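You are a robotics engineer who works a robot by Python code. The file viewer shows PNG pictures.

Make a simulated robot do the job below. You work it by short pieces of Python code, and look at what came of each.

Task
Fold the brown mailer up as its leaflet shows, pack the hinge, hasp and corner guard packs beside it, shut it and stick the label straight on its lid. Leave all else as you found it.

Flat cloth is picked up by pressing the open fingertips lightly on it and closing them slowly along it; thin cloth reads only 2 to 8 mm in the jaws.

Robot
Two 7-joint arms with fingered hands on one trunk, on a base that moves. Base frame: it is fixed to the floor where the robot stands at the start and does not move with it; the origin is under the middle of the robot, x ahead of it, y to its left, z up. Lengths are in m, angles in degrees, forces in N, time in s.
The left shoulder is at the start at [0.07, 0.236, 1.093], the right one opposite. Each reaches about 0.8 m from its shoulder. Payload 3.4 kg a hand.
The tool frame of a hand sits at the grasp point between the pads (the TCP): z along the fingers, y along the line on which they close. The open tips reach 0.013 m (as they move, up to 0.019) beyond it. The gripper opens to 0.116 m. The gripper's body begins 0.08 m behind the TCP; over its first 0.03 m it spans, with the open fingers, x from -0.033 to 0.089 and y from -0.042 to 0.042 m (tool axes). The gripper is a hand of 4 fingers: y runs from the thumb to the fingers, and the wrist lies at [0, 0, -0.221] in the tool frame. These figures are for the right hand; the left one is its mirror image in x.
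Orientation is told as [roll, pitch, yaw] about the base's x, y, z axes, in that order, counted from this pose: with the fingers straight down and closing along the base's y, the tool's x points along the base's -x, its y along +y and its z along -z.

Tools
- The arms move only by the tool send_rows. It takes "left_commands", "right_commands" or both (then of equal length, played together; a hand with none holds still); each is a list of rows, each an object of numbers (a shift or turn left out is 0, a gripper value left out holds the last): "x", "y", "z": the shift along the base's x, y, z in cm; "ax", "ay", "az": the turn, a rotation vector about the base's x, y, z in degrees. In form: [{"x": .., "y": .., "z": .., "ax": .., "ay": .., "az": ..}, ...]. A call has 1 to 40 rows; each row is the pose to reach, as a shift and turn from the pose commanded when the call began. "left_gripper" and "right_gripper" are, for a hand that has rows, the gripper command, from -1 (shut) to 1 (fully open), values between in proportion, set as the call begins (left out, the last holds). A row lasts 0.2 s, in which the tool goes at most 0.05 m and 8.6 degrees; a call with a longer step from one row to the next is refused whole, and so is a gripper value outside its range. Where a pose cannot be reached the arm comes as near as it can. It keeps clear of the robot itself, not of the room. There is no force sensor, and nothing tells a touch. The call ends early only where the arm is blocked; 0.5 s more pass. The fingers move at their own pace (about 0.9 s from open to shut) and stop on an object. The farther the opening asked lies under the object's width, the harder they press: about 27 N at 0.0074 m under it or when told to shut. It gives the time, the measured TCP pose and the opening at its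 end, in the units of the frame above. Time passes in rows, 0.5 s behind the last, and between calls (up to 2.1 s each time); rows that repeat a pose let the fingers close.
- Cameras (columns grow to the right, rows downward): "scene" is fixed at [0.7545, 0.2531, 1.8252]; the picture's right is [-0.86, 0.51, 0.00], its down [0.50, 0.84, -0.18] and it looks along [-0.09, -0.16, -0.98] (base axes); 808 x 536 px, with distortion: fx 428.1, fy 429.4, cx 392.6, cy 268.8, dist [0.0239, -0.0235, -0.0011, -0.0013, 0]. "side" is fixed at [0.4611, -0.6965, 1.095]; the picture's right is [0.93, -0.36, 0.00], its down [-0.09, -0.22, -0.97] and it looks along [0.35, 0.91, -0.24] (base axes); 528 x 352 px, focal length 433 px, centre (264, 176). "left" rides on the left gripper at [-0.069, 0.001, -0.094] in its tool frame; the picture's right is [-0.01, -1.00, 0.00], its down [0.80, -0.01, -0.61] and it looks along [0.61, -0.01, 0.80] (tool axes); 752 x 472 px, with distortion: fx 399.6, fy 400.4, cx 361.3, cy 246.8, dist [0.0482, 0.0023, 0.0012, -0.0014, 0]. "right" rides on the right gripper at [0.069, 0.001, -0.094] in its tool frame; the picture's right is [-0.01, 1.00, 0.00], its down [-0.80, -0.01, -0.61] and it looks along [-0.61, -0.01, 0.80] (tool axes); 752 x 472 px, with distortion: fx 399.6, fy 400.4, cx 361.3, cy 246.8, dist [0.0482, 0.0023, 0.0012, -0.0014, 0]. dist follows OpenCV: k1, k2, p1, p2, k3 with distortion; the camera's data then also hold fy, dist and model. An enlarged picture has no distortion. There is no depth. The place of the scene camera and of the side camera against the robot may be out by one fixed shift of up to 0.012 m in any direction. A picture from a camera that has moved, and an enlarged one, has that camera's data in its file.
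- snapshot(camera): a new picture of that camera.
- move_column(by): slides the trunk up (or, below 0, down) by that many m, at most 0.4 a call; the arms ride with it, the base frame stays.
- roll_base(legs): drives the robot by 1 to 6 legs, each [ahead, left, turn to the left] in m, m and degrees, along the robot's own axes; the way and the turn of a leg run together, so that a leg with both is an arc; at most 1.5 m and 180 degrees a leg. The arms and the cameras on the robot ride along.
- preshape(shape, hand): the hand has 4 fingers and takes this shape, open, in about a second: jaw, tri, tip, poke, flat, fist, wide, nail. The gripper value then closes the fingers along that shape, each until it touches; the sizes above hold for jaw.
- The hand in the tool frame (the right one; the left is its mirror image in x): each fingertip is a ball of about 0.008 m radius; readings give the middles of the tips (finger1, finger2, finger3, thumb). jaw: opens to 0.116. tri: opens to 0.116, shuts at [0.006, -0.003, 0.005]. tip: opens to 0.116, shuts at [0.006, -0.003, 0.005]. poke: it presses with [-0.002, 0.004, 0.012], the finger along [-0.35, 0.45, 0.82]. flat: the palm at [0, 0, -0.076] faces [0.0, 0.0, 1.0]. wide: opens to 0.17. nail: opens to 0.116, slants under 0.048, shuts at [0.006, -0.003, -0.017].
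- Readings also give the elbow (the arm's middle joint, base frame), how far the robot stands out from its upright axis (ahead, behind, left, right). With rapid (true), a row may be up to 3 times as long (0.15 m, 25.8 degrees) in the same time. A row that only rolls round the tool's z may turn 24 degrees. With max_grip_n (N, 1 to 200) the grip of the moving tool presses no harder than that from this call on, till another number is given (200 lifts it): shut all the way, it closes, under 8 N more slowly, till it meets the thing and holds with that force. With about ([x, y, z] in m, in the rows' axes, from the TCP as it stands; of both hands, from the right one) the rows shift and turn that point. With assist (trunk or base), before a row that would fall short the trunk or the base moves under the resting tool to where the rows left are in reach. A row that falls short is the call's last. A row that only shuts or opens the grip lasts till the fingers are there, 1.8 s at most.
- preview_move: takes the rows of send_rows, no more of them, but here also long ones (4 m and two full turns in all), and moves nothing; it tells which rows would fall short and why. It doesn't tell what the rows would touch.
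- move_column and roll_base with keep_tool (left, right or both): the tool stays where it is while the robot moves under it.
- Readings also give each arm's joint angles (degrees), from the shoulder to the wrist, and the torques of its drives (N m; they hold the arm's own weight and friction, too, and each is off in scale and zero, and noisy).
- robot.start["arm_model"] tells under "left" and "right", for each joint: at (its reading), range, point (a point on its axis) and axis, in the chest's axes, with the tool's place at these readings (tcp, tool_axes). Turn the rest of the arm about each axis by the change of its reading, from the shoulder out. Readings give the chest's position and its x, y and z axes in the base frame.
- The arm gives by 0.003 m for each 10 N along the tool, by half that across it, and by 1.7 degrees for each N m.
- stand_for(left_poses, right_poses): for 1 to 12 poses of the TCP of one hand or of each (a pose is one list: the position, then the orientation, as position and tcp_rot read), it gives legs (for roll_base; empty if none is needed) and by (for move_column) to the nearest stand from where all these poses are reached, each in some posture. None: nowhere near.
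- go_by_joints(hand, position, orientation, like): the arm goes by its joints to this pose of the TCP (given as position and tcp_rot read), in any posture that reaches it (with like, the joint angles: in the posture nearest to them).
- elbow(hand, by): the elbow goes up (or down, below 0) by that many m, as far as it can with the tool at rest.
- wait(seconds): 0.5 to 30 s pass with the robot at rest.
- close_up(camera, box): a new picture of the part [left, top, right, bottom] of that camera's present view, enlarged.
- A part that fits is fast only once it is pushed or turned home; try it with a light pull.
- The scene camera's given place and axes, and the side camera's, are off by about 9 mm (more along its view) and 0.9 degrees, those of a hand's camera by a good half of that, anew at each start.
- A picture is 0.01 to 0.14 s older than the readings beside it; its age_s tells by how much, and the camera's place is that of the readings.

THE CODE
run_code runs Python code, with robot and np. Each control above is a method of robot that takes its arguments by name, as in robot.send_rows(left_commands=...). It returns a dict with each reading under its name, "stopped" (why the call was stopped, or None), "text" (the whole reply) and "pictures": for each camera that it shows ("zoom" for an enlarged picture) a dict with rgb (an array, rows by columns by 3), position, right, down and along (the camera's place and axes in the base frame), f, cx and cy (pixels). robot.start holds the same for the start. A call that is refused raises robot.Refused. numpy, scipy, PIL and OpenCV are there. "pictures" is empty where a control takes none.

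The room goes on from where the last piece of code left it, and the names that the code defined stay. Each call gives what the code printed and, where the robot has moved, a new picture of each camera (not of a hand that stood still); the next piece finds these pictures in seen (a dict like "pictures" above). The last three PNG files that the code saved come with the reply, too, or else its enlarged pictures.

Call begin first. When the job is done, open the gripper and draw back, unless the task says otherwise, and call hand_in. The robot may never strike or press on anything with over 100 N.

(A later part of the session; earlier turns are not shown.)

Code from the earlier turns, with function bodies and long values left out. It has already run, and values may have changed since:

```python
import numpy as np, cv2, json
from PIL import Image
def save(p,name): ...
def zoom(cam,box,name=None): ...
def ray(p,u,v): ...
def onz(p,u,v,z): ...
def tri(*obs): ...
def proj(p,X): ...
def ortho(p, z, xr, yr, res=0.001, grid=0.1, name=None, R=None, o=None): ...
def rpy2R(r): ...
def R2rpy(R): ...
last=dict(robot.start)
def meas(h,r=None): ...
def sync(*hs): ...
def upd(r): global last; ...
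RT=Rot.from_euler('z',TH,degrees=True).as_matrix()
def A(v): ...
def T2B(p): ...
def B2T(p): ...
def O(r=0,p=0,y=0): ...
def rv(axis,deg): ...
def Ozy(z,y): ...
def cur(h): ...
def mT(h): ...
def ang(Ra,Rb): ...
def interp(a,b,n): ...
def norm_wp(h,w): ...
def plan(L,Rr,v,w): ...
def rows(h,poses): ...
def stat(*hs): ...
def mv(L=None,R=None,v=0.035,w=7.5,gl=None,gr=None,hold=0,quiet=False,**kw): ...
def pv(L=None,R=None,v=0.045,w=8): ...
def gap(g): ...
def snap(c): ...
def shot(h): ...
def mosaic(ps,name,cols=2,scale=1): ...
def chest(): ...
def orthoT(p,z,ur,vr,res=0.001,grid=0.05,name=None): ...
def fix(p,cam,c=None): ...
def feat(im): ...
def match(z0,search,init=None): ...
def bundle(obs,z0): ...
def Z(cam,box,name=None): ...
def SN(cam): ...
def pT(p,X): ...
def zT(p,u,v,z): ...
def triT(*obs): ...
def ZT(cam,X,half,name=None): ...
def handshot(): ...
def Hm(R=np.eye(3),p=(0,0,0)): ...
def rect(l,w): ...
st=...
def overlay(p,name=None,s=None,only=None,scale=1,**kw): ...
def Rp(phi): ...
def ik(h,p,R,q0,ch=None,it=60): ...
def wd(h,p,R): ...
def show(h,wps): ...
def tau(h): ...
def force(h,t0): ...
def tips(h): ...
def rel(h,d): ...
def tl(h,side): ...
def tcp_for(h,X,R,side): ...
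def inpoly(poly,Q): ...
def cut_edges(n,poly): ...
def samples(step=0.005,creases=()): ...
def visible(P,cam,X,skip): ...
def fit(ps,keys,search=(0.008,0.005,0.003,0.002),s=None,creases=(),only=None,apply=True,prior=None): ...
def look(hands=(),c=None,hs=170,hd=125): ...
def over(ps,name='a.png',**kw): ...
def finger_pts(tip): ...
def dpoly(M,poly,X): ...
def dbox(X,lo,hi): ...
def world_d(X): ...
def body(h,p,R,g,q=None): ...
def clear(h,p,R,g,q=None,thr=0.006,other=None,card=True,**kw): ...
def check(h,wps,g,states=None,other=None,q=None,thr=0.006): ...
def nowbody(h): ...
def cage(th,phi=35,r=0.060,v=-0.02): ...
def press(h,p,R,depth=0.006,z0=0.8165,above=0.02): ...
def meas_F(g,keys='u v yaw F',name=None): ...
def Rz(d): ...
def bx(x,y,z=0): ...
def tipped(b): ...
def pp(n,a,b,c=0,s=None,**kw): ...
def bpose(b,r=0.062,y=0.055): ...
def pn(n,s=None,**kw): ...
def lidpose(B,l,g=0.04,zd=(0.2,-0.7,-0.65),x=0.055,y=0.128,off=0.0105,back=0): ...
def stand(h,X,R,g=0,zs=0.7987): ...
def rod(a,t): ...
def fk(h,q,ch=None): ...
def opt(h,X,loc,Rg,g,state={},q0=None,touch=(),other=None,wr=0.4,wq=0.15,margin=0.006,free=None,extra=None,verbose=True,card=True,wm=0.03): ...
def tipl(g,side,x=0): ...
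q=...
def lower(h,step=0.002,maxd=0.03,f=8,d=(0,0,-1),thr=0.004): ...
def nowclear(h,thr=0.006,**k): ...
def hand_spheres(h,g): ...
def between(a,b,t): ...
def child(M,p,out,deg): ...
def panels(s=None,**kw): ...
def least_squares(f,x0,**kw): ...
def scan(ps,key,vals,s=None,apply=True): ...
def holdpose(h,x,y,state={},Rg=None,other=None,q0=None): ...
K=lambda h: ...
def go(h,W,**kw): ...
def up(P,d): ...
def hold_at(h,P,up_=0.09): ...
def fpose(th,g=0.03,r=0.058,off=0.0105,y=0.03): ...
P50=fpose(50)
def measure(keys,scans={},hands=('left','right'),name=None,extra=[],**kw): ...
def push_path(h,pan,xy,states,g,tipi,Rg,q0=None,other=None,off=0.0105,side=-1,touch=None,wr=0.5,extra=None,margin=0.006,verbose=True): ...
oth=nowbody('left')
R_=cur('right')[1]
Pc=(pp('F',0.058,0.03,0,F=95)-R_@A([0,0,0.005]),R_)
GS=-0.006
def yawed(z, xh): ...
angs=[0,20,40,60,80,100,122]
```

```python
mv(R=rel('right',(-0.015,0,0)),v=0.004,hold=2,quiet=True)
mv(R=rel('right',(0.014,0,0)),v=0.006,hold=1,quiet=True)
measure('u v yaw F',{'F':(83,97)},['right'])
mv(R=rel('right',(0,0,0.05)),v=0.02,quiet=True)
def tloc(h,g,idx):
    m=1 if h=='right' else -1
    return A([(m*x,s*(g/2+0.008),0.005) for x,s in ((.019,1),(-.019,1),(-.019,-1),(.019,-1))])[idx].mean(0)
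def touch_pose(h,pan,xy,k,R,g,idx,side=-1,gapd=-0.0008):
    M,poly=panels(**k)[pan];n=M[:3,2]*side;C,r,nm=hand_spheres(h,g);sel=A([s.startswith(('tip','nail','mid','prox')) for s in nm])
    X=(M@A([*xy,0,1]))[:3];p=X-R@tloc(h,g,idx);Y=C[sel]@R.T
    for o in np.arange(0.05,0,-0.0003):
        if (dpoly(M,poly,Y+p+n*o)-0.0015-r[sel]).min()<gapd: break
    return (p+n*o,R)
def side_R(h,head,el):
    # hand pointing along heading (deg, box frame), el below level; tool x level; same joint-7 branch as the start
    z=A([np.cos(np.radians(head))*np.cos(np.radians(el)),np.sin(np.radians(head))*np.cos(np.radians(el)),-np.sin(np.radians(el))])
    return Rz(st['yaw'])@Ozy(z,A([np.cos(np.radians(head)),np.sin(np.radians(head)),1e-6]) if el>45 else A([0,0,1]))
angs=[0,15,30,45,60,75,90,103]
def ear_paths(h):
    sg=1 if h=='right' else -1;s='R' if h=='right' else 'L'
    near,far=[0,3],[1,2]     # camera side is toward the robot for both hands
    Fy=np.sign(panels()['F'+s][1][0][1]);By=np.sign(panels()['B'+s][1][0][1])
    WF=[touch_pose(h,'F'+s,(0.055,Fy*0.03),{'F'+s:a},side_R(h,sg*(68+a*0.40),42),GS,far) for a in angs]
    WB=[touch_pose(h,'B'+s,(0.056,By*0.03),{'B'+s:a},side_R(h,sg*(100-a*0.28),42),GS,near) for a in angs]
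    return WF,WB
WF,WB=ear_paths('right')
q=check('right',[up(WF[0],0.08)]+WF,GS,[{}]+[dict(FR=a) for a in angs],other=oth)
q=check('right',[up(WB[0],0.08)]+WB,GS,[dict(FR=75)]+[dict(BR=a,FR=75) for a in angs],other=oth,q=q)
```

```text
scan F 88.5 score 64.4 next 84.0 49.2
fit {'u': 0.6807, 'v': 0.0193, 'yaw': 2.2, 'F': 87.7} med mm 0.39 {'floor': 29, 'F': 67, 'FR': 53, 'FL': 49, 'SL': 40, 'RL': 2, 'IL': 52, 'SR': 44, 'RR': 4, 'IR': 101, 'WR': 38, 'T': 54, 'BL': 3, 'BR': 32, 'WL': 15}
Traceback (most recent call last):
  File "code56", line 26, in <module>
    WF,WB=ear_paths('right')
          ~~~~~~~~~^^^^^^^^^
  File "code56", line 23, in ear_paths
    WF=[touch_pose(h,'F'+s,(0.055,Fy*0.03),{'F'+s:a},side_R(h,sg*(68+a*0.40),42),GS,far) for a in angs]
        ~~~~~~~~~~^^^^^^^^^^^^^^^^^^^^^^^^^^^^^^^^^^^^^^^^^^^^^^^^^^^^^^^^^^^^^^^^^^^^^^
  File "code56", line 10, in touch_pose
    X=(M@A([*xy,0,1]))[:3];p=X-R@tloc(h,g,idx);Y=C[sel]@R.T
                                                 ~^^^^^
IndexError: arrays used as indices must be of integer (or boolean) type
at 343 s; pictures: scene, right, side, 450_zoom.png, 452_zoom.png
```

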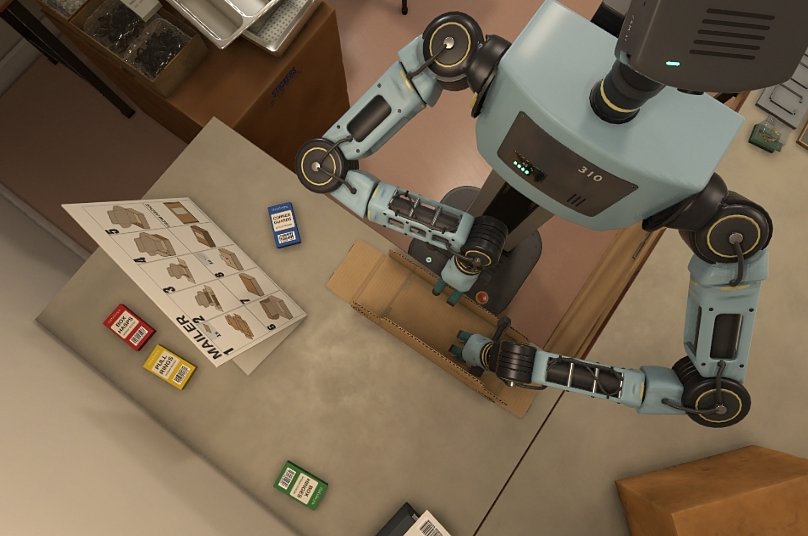

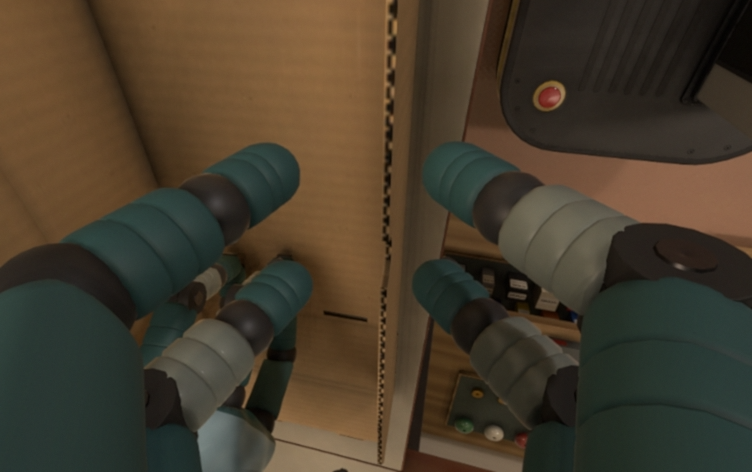

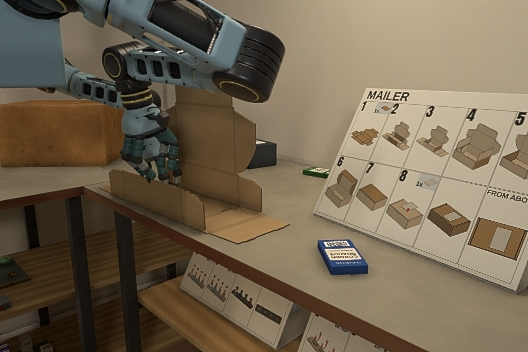

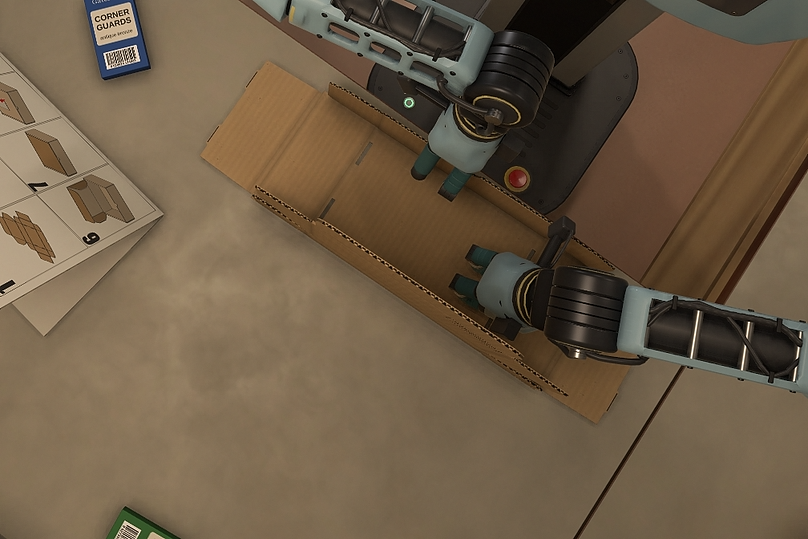

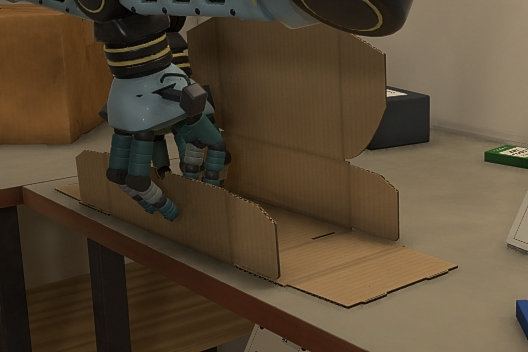

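```python
def touch_pose(h,pan,xy,k,R,g,idx,side=-1,gapd=-0.0008):
    M,poly=panels(**k)[pan];n=M[:3,2]*side;C,r,nm=hand_spheres(h,g);sel=np.array([s.startswith(('tip','nail','mid','prox')) for s in nm])
    X=(M@A([*xy,0,1]))[:3];p=X-R@tloc(h,g,idx);Y=C[sel]@R.T
    for o in np.arange(0.05,0,-0.0003):
        if (dpoly(M,poly,Y+p+n*o)-0.0015-r[sel]).min()<gapd: break
    return (p+n*o,R)
WF,WB=ear_paths('right')
q=check('right',[((0.56,-0.14,0.93),O(20,0,30)),up(WF[0],0.04)]+WF,GS,[{},{}]+[dict(FR=a) for a in angs],other=oth)
q=check('right',[up(WB[0],0.08)]+WB,GS,[dict(FR=75)]+[dict(BR=a,FR=75) for a in angs],other=oth,q=q)
```

```text
0 [ 0.56 -0.14  0.93] d 0.251 [ 46  70 -67 140  82 -77 -55]  []
1 [ 0.58  -0.153  0.871] d 0.277 [ 25  90 -78 135  94 -11 -54]  ['tip1-FR:0']
2 [ 0.58  -0.153  0.831] d 0.309 [ 22  84 -80 127  98  -9 -62]  ['mid1-FR:-1']
3 [ 0.594 -0.156  0.831] d 0.327 [ 23  82 -76 123 111 -18 -77]  ['mid1-FR:-1']
4 [ 0.608 -0.155  0.832] d 0.346 [ 26  78 -73 118 114 -27 -82]  ['tip1-FR:-1']
5 [ 0.621 -0.151  0.833] d 0.365 [ 29  74 -72 114 115 -36 -84]  ['tip1-FR:-1']
6 [ 0.632 -0.144  0.833] d 0.383 [ 32  69 -71 109 114 -43 -86]  ['nail1-FR:-1']
7 [ 0.641 -0.134  0.833] d 0.4 [ 35  64 -71 104 113 -50 -88]  ['nail1-FR:-1']
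8 [ 0.647 -0.123  0.834] d 0.415 [ 38  60 -72 100 112 -56 -90]  ['nail1-FR:-1']
9 [ 0.649 -0.112  0.834] d 0.426 [ 40  55 -72  97 111 -61 -92]  ['nail1-FR:-1']
0 [ 0.793 -0.15   0.911] d 0.5 [ 55  46 -66  72 117 -75 -90]  ['prox0-WR:1']
1 [ 0.793 -0.15   0.831] d 0.533 [  50   38  -68   58  116  -73 -101]  ['wrist-leaflet:34', 'mid0-BR:-1']
2 [ 0.779 -0.153  0.831] d 0.511 [ 47  44 -67  68 117 -67 -96]  ['mid0-BR:-1']
3 [ 0.764 -0.153  0.831] d 0.489 [ 43  49 -67  77 116 -61 -91]  ['tip0-BR:-1']
4 [ 0.751 -0.148  0.831] d 0.467 [ 41  53 -67  84 116 -54 -86]  ['tip0-BR:-1']
5 [ 0.739 -0.141  0.831] d 0.446 [ 38  57 -68  91 114 -47 -81]  ['nail0-BR:-1']
6 [ 0.73  -0.132  0.831] d 0.427 [ 37  59 -69  97 111 -41 -74]  ['nail0-BR:-1']
7 [ 0.723 -0.12   0.831] d 0.411 [ 37  60 -72 101 106 -34 -66]  ['nail0-BR:-1']
8 [ 0.72  -0.108  0.831] d 0.399 [ 37  60 -74 105  99 -29 -56]  ['nail0-BR:-1']
at 343 s; pictures: none, as the robot has not moved
```

```python
def sweep(h,wps,g,other=None,thr=0.006,q=None,start=None,**k):
    q=A(last[h+'_joint angles'] if q is None else q);prev=start or cur(h);worst={}
    for i,w in enumerate(norm_wp(h,wps)):
        n=max(2,int(np.linalg.norm(w[0]-prev[0])/0.012),int(ang(w[1],prev[1])/8))
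        for a in interp(prev,w,n):
            q,e=ik(h,a[0],a[1],q)
            if e>0.002: worst['IK']=(-e*1000,'IK wp%d'%i)
            for s in clear(h,a[0],a[1],g,q,thr,other,**k):
                nm,d=s.split(':');ob=nm.split('-')[1]
                if ob not in worst or float(d)<worst[ob][0]: worst[ob]=(float(d),'%s wp%d'%(nm,i))
        prev=w
    print('sweep',h,list(worst.values()),'q',q.round(0));return q
def sh(P,d): return (P[0]+A(d),P[1])
W=[((0.58,-0.12,0.93),O(20,0,30)),sh(WF[0],(-0.015,0,0.05)),sh(WF[0],(-0.012,0,0))]
sweep('right',W,GS,oth)
mv(R=W[0],gr=-1,quiet=True);mv(R=W[1:],v=0.02)
mv(R=WF,v=0.008,hold=8)
measure('u v yaw F FR',{'FR':(85,115)},['right'],'b.png')
mv(R=[sh(WF[-1],(0,-0.035,0)),sh(WF[-1],(0,-0.06,0.04))],v=0.015,quiet=True)
measure('u v yaw F FR',{'FR':(50,95)},['right'],'a.png')
W=[sh(WB[0],(-0.07,-0.05,0.09)),sh(WB[0],(0.008,-0.035,0.08)),sh(WB[0],(0.011,-0.003,0.05)),sh(WB[0],(0.008,0,0))]
sweep('right',W,GS,oth);
```

```text
sweep right [] q [ 19.  85. -79. 129.  96.  -8. -62.]
right p [ 0.5666 -0.1548  0.8309] rpy [ 47.9   0.2 -19.9] err mm [-1.2 -1.3  0. ] deg 0.2 gap 0.0001 q [18.9, 85.0, -78.7, 128.7, 97.8, -7.7, -63.5]
right p [ 0.6505 -0.1121  0.8347] rpy [48.2  0.3 21.3] err mm [ 1.6 -0.5  1.1] deg 0.4 gap 0.0001 q [40.3, 55.8, -72.5, 97.2, 112.1, -60.7, -91.9]
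scan FR 100.0 score 18.9 next 94.0 15.8
fit {'u': 0.6807, 'v': 0.0193, 'yaw': 2.2, 'F': 90.4, 'FR': 103.0} med mm 0.57 {'floor': 24, 'F': 67, 'FL': 46, 'SL': 21, 'RL': 2, 'IL': 55, 'SR': 66, 'RR': 4, 'IR': 81, 'WR': 3, 'T': 57, 'FR': 18, 'BL': 7, 'BR': 24, 'WL': 15}
scan FR 68.0 score 26.2 next 73.0 20.7
fit {'u': 0.6807, 'v': 0.0193, 'yaw': 2.2, 'F': 92.1, 'FR': 67.5} med mm 0.51 {'floor': 24, 'F': 76, 'FR': 55, 'FL': 47, 'SL': 37, 'RL': 2, 'IL': 47, 'SR': 70, 'RR': 4, 'IR': 71, 'WR': 19, 'T': 59, 'BL': 5, 'BR': 29, 'WL': 26}
sweep right [(27.0, 'wrist-leaflet wp3')] q [  51.   36.  -67.   54.  116.  -74. -102.]
at 355 s; pictures: scene, right, side, b.png, a.png
```

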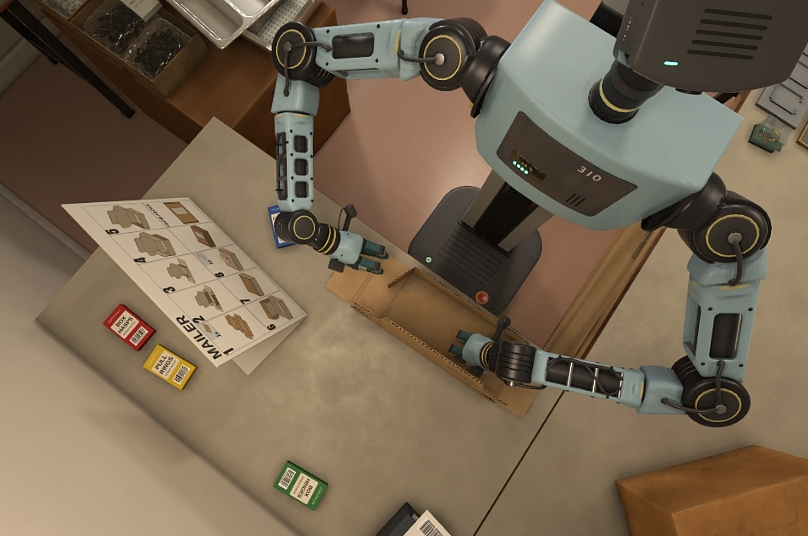

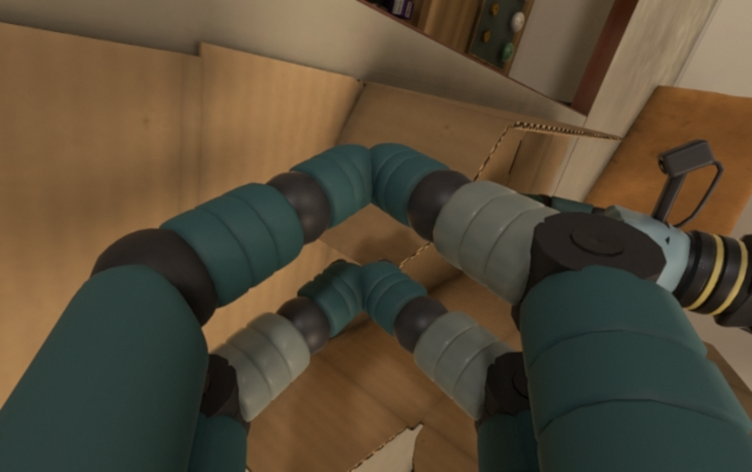

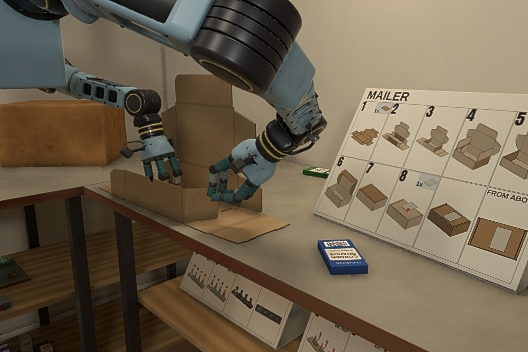

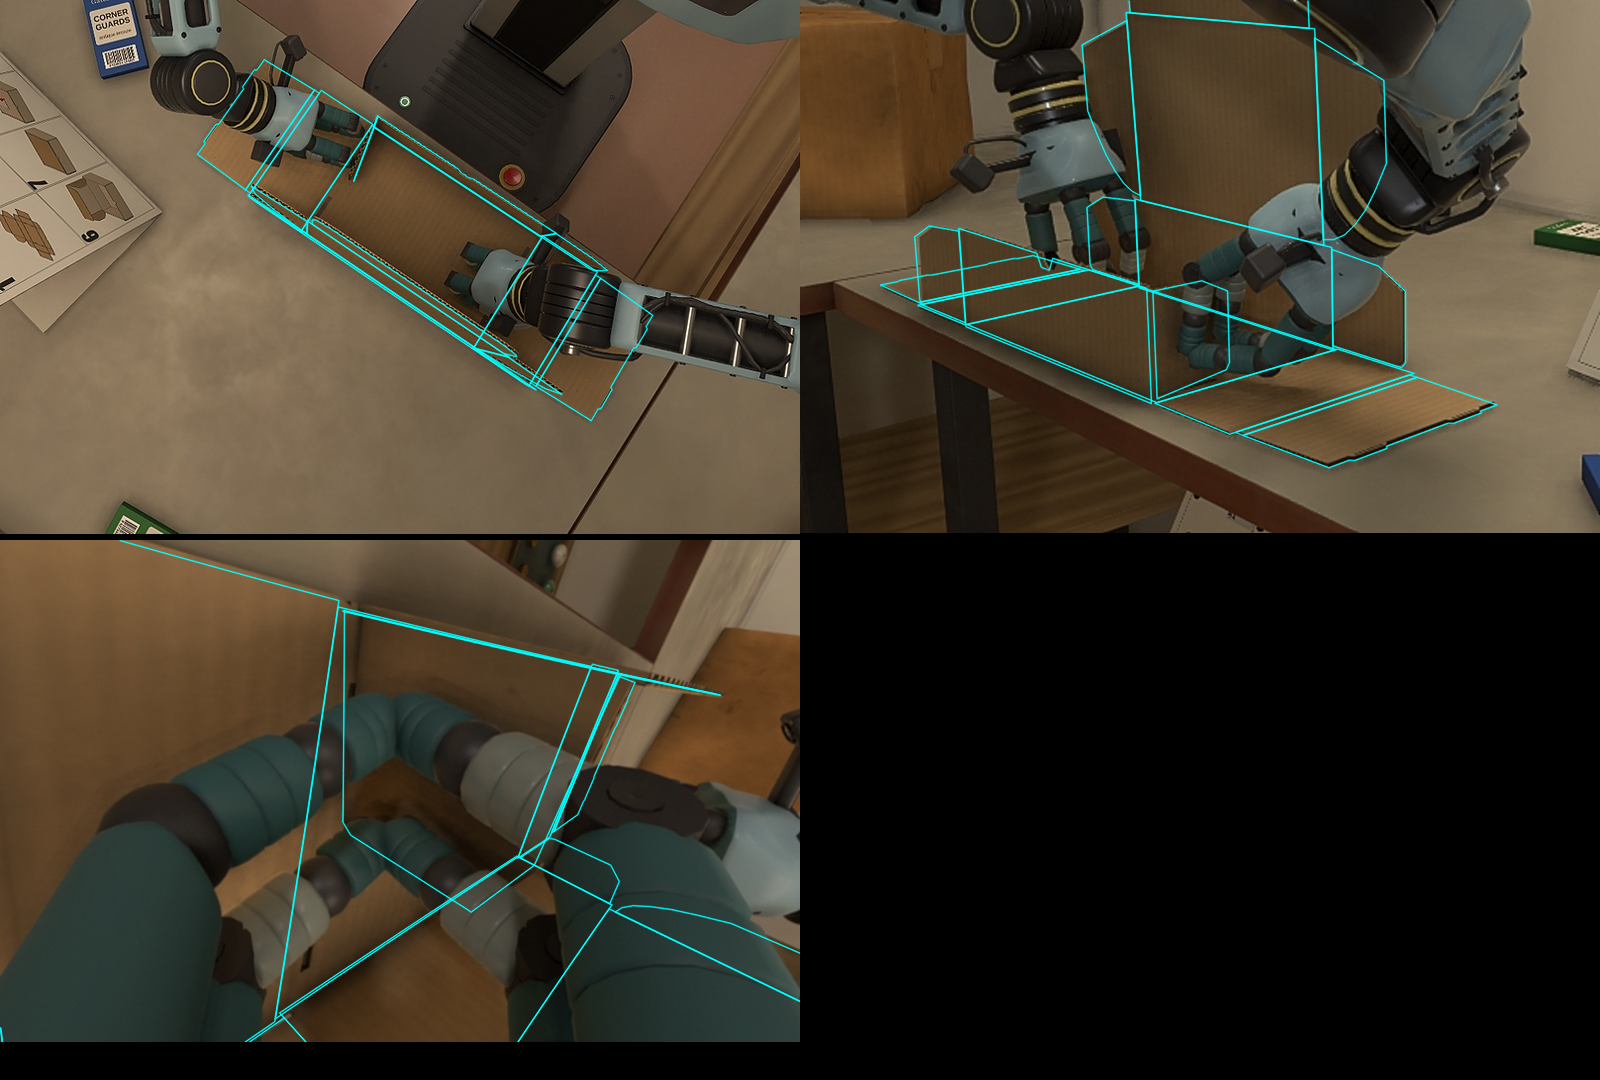

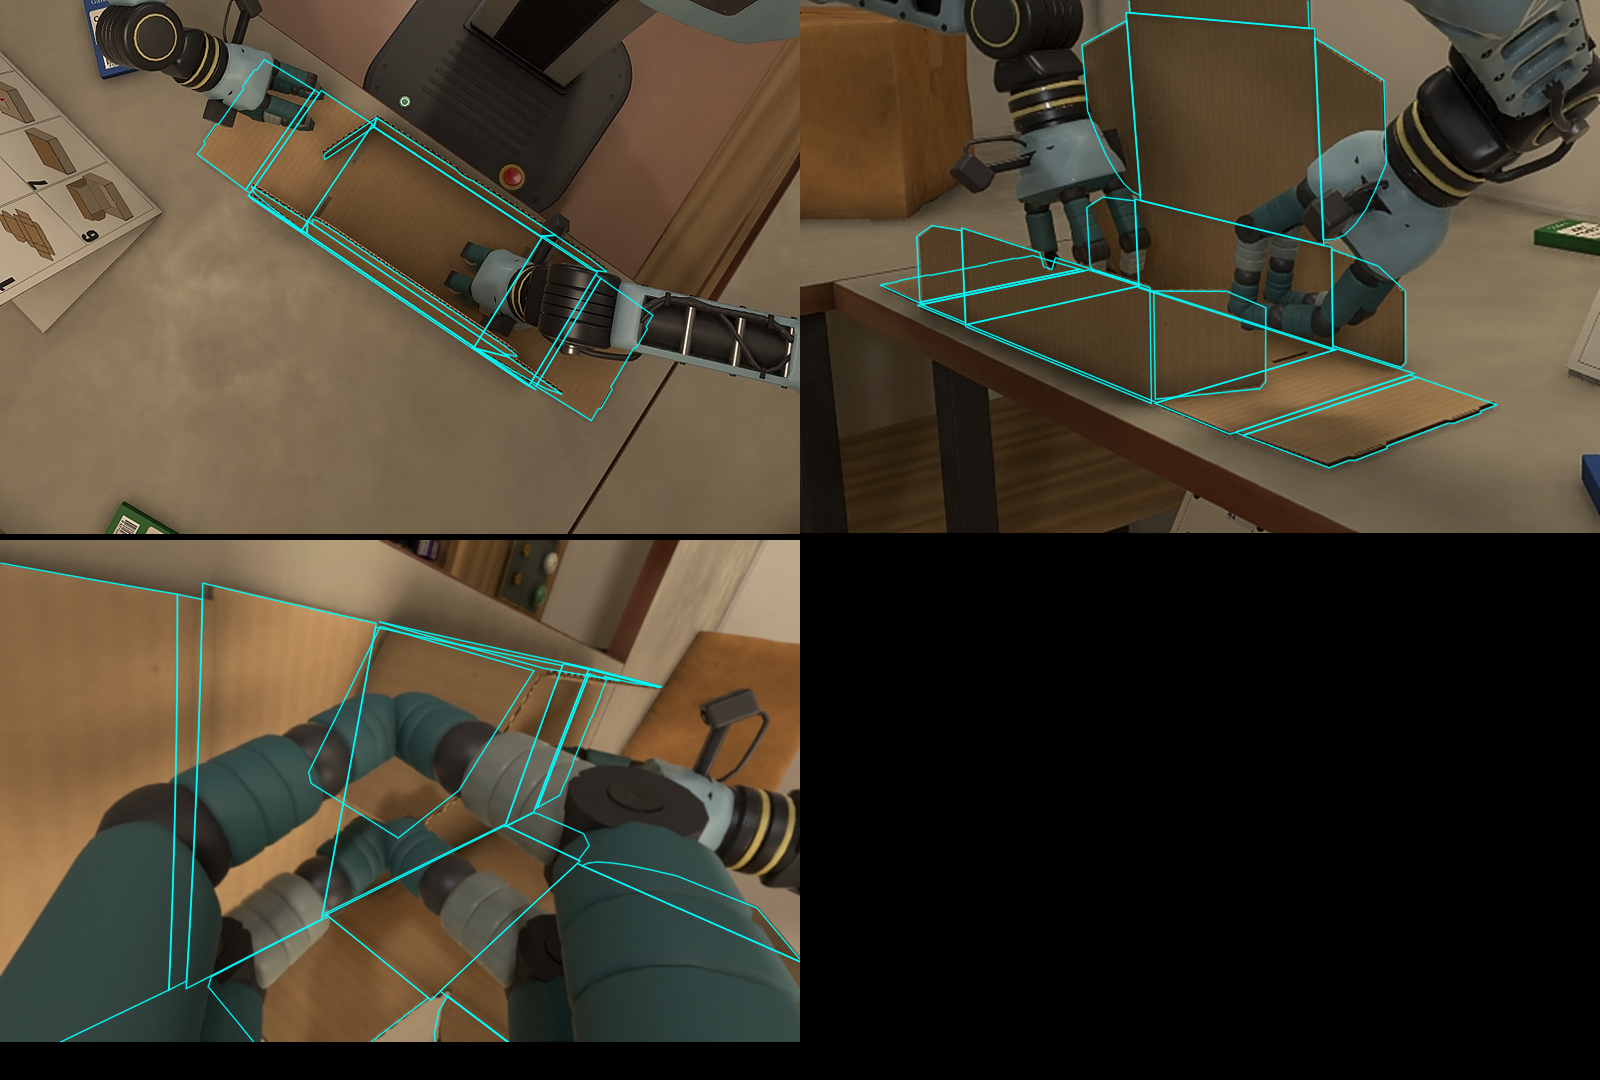

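```python
mv(R=W,v=0.02)
mv(R=WB,v=0.008,hold=8,quiet=True)
mv(R=[sh(WB[-1],(0,-0.035,0)),sh(WB[-1],(-0.02,-0.06,0.02))],v=0.015,quiet=True)
measure('u v yaw F FR B BR lid',{'BR':(50,95),'B':(85,97)},['right'],'a.png')
def both_pose(h,a,el=38,z=0.03):
    sg=1 if h=='right' else -1;s='R' if h=='right' else 'L';R=side_R(h,sg*90,el);k={'F'+s:a,'B'+s:a,'F':90,'B':90}
    C,r,nm=hand_spheres(h,GS);PN=panels(**k);d=Rz(st['yaw'])@A([0,-sg,0])
    for o in np.arange(0.17,0.05,-0.0003):
        p=bx(0,0,z)+d*o-R@A([0,0,0.005]);Y=C@R.T+p
        if min((dpoly(*PN[n],Y)-0.0015-r).min() for n in ('F'+s,'B'+s))<-0.0008: break
    return (p,R)
aa=[60,70,90,110,122,126];WW=[both_pose('right',a) for a in aa]
check('right',WW,GS,[dict(FR=a,BR=a) for a in aa],other=oth);
```

```text
right p [ 0.8015 -0.1497  0.8307] rpy [48.3  0.3 12.2] err mm [ 0.6  0.8 -0.6] deg 0.4 gap 0.0001 q [51.4, 36.6, -68.5, 55.1, 117.2, -74.0, -101.8]
scan BR 71.0 score 19.8 next 65.0 13.3
scan B 89.5 score 78.8 next 94.0 39.0
fit {'u': 0.6808, 'v': 0.0192, 'yaw': 2.1, 'F': 91.8, 'FR': 67.7, 'B': 89.2, 'BR': 71.1, 'lid': 2.7} med mm 0.55 {'floor': 21, 'F': 73, 'FR': 74, 'FL': 49, 'SL': 19, 'RL': 2, 'IL': 45, 'SR': 61, 'RR': 5, 'IR': 87, 'T': 55, 'BL': 5, 'BR': 37, 'WL': 14, 'WR': 8}
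0 [ 0.687 -0.151  0.83 ] d 0.431 [ 33  62 -67  96 121 -50 -93]  ['nail0-FR:-1', 'nail1-BR:-1']
1 [ 0.687 -0.138  0.83 ] d 0.428 [ 33  61 -67  96 120 -49 -90]  ['nail0-FR:-1', 'nail1-BR:-1']
2 [ 0.686 -0.117  0.83 ] d 0.424 [ 34  59 -69  98 117 -47 -87]  ['nail0-FR:-1', 'nail1-BR:-1']
3 [ 0.685 -0.097  0.83 ] d 0.421 [ 35  57 -70  99 114 -45 -83]  ['nail0-FR:-1', 'nail1-BR:-1']
4 [ 0.685 -0.083  0.83 ] d 0.419 [ 36  55 -71  99 112 -44 -81]  ['nail0-FR:-1', 'nail1-BR:-1']
5 [ 0.684 -0.077  0.83 ] d 0.419 [ 36  54 -71  99 111 -43 -80]  ['nail0-FR:-1', 'nail1-BR:-1']
at 365 s; pictures: scene, right, side, a.png
```

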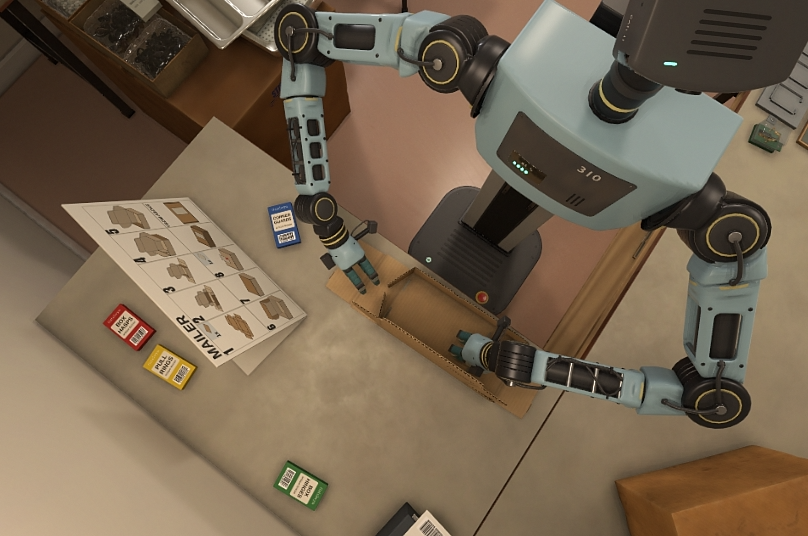

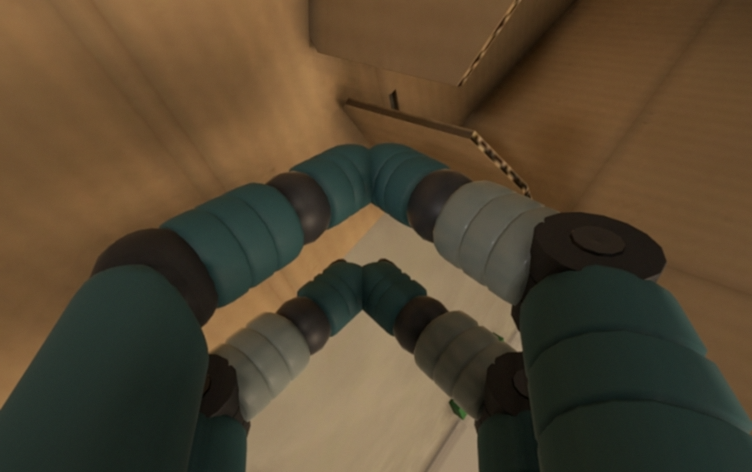

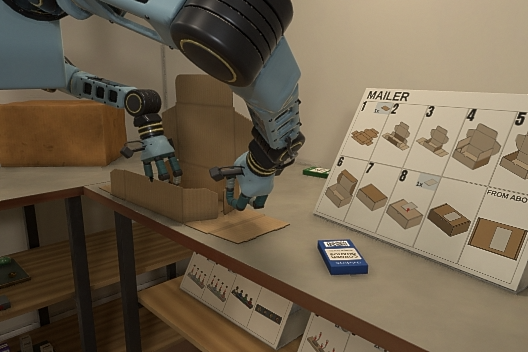

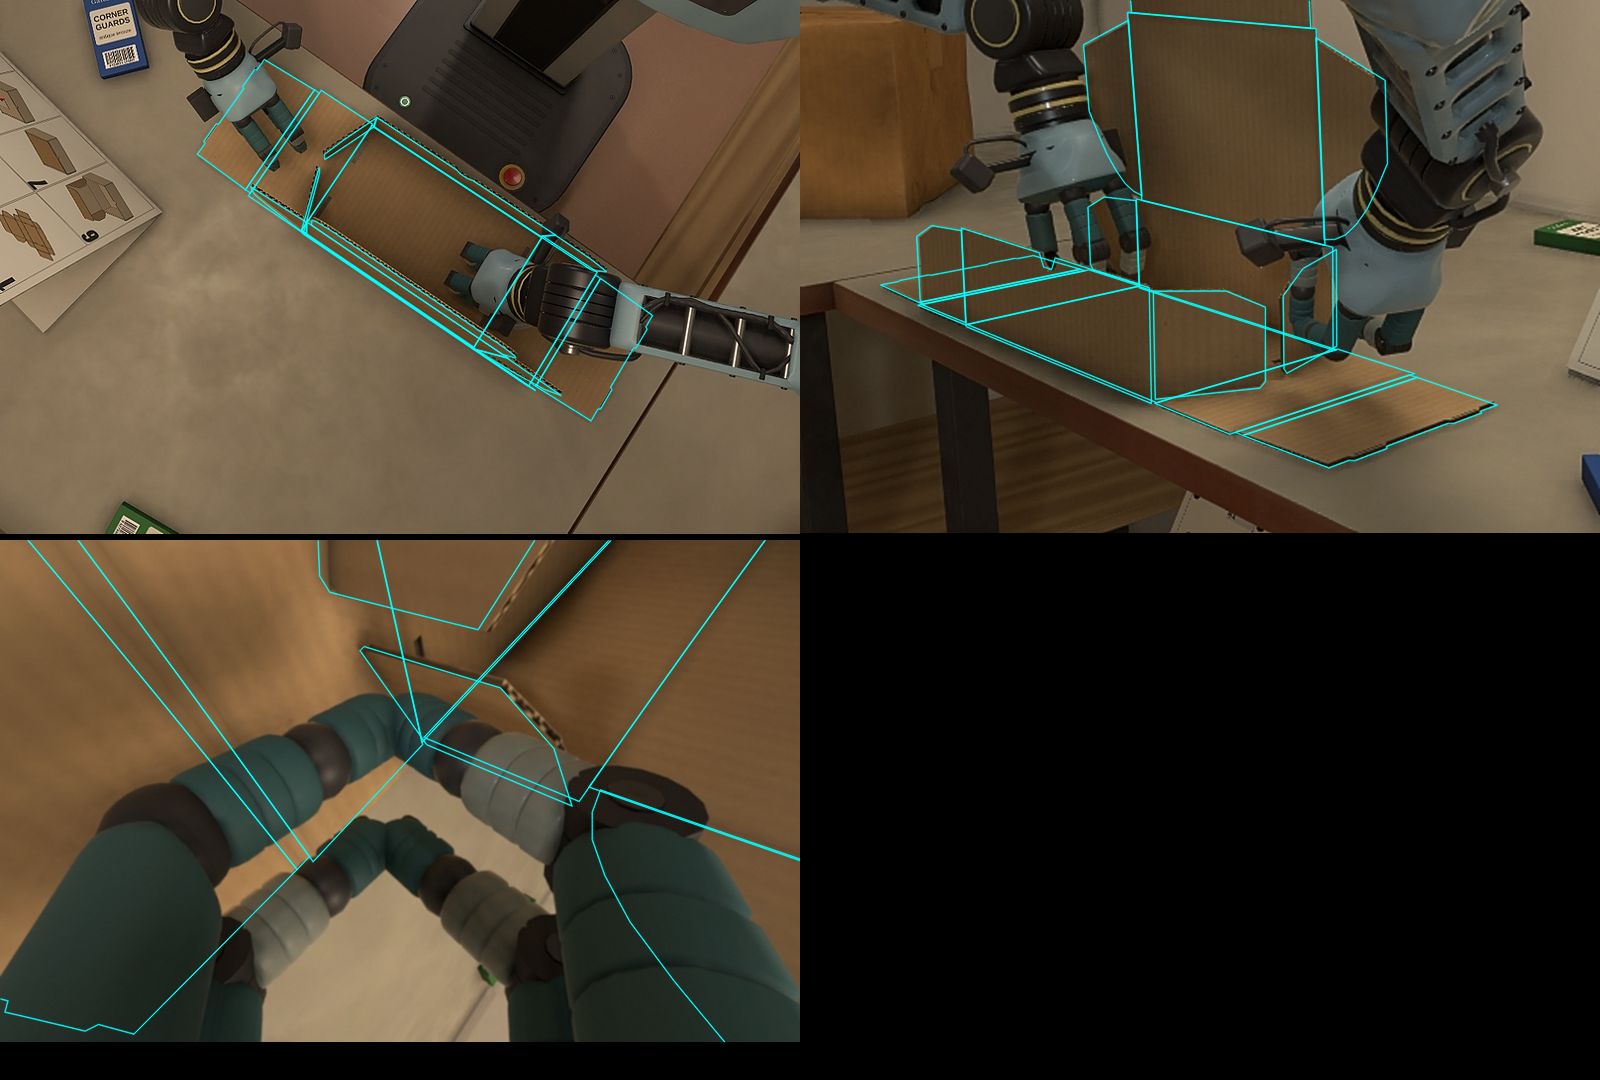

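```python
mv(R=[sh(both_pose('right',60),(0,-0.01,0))],v=0.02,quiet=True)
mv(R=[both_pose('right',a) for a in (70,90,105,117)],v=0.005,quiet=True)
upd(robot.wait(seconds=15))
measure('F FR B BR',{'BR':(100,130),'FR':(100,130)},['right'],'b.png')
mv(R=[both_pose('right',a) for a in (100,80)]+[sh(both_pose('right',60),(0,-0.04,0.05))],v=0.012,quiet=True)
measure('u v yaw F FR B BR lid',{'BR':(75,105),'FR':(75,105)},['right'],'a.png');
```

```text
scan BR 112.0 score 12.4 next 117.0 11.7
scan FR 122.0 score 19.0 next 104.0 16.7
fit {'F': 91.9, 'FR': 120.8, 'B': 89.2, 'BR': 114.6} med mm 0.48 {'floor': 27, 'F': 74, 'FL': 49, 'SL': 20, 'RL': 2, 'IL': 46, 'SR': 60, 'RR': 4, 'IR': 84, 'T': 50, 'FR': 36, 'BL': 7, 'BR': 14, 'WL': 18}
scan BR 100.0 score 19.0 next 94.0 17.7
scan FR 93.0 score 23.6 next 88.0 22.0
fit {'u': 0.6809, 'v': 0.0192, 'yaw': 2.2, 'F': 91.8, 'FR': 93.4, 'B': 90.5, 'BR': 99.3, 'lid': 0.5} med mm 0.62 {'floor': 22, 'F': 72, 'FL': 46, 'SL': 25, 'RL': 2, 'IL': 49, 'SR': 61, 'RR': 5, 'IR': 92, 'FR': 40, 'BL': 12, 'BR': 38, 'WL': 38, 'WR': 19, 'T': 4}
at 388 s; pictures: scene, right, side, b.png, a.png
```

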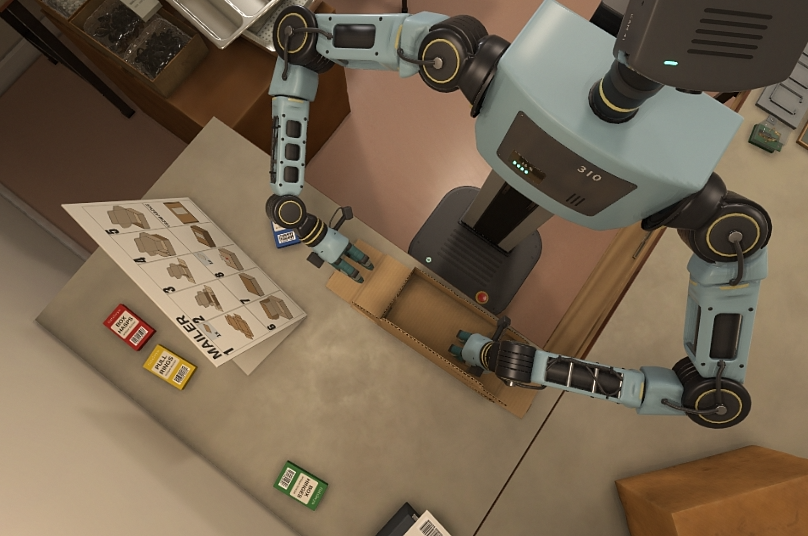

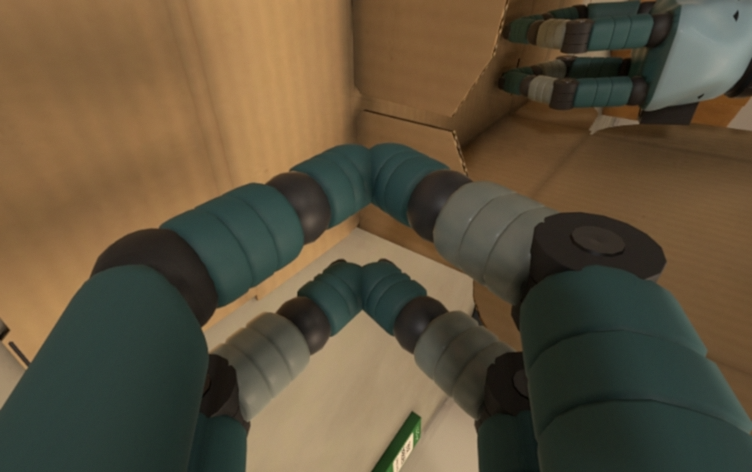

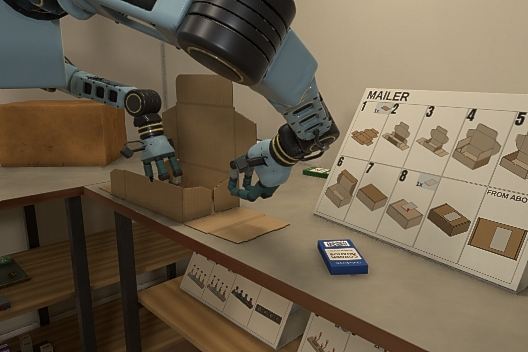

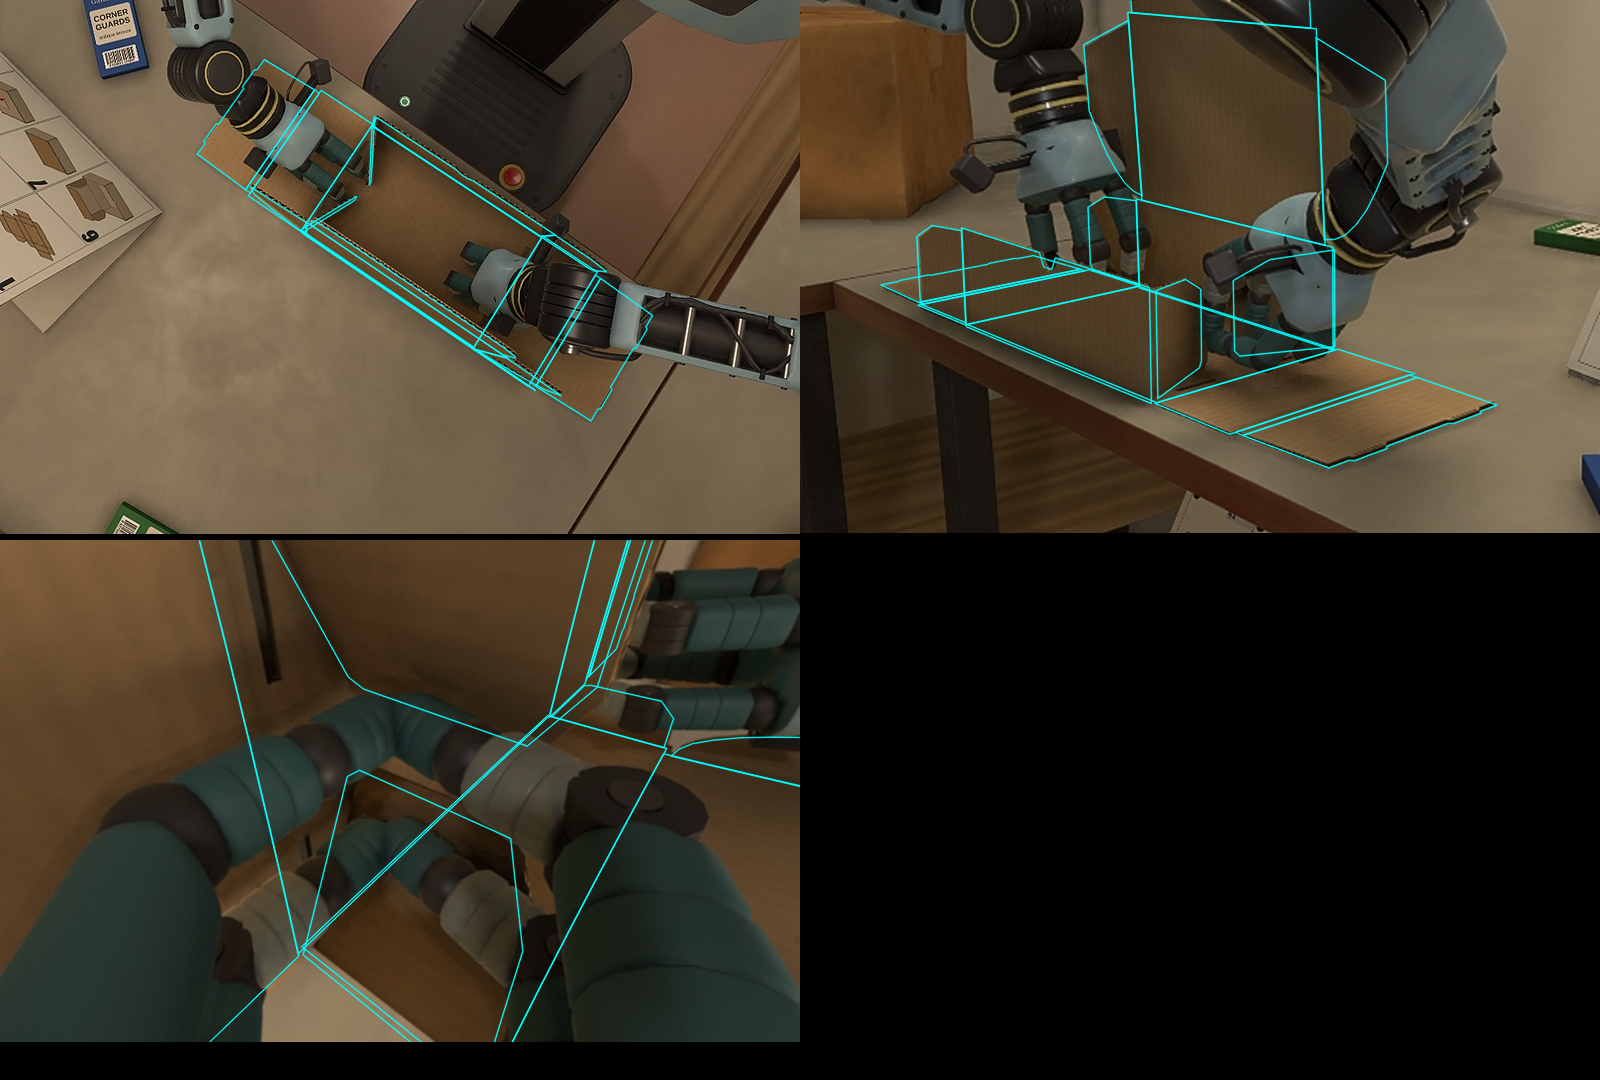

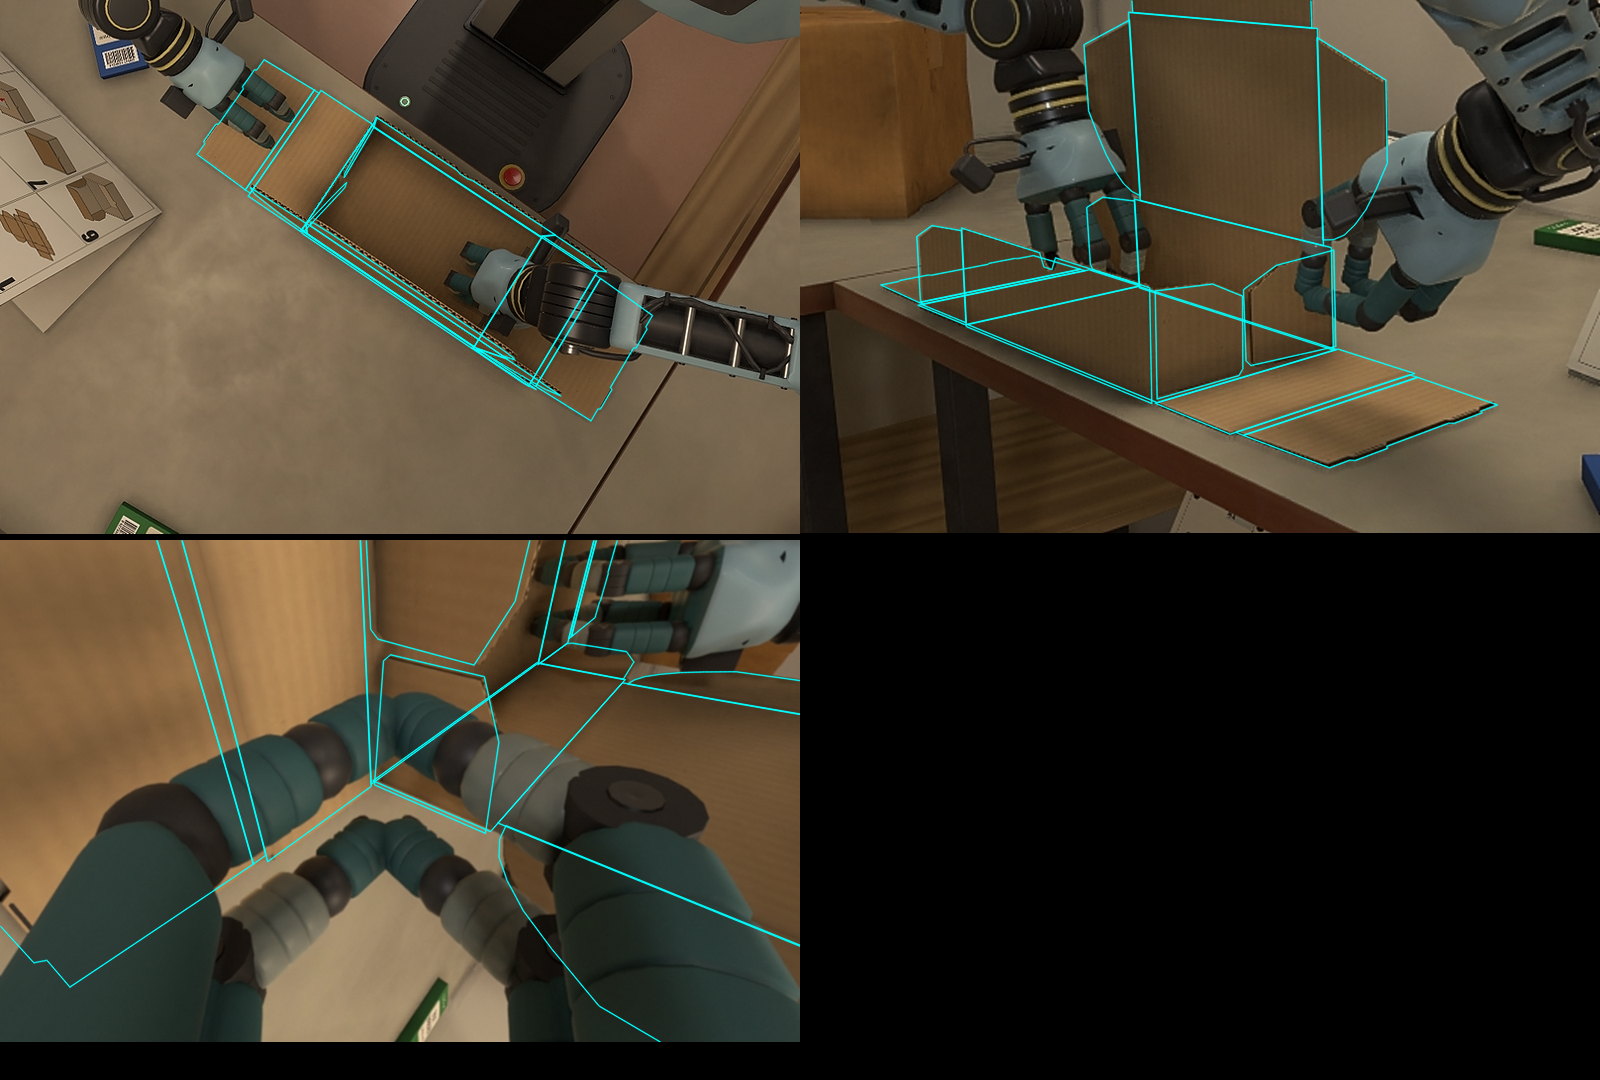

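```python
def ear_zoom(sg,name=None):
    p=ZT('scene',bx(0,0.12*sg,0.04),68)
    M=panels()['floor'][0];Rb=RT@M[:3,:3];o=T2B(M[:3,3])
    im=ortho(p,0.066,(-0.1,0.1),(sg*0.12-0.06,sg*0.12+0.06),0.00025,0.02,name,R=Rb,o=o)
    return p,im
p,im=ear_zoom(-1);st.update(BR=91,B=89.3,lid=2.7)
fit([p,ZT('side',bx(0,-0.12,0.04),50)],'FR BR',search=(0.003,0.002),only=['FR','BR'])
Image.fromarray(np.hstack([im,cv2.resize(overlay(p),(1200,800))])).save('a.png')
```

```text
fit {'FR': 92.7, 'BR': 92.9} med mm 0.45 {'FR': 36, 'BR': 30}
at 388 s; pictures: a.png
```

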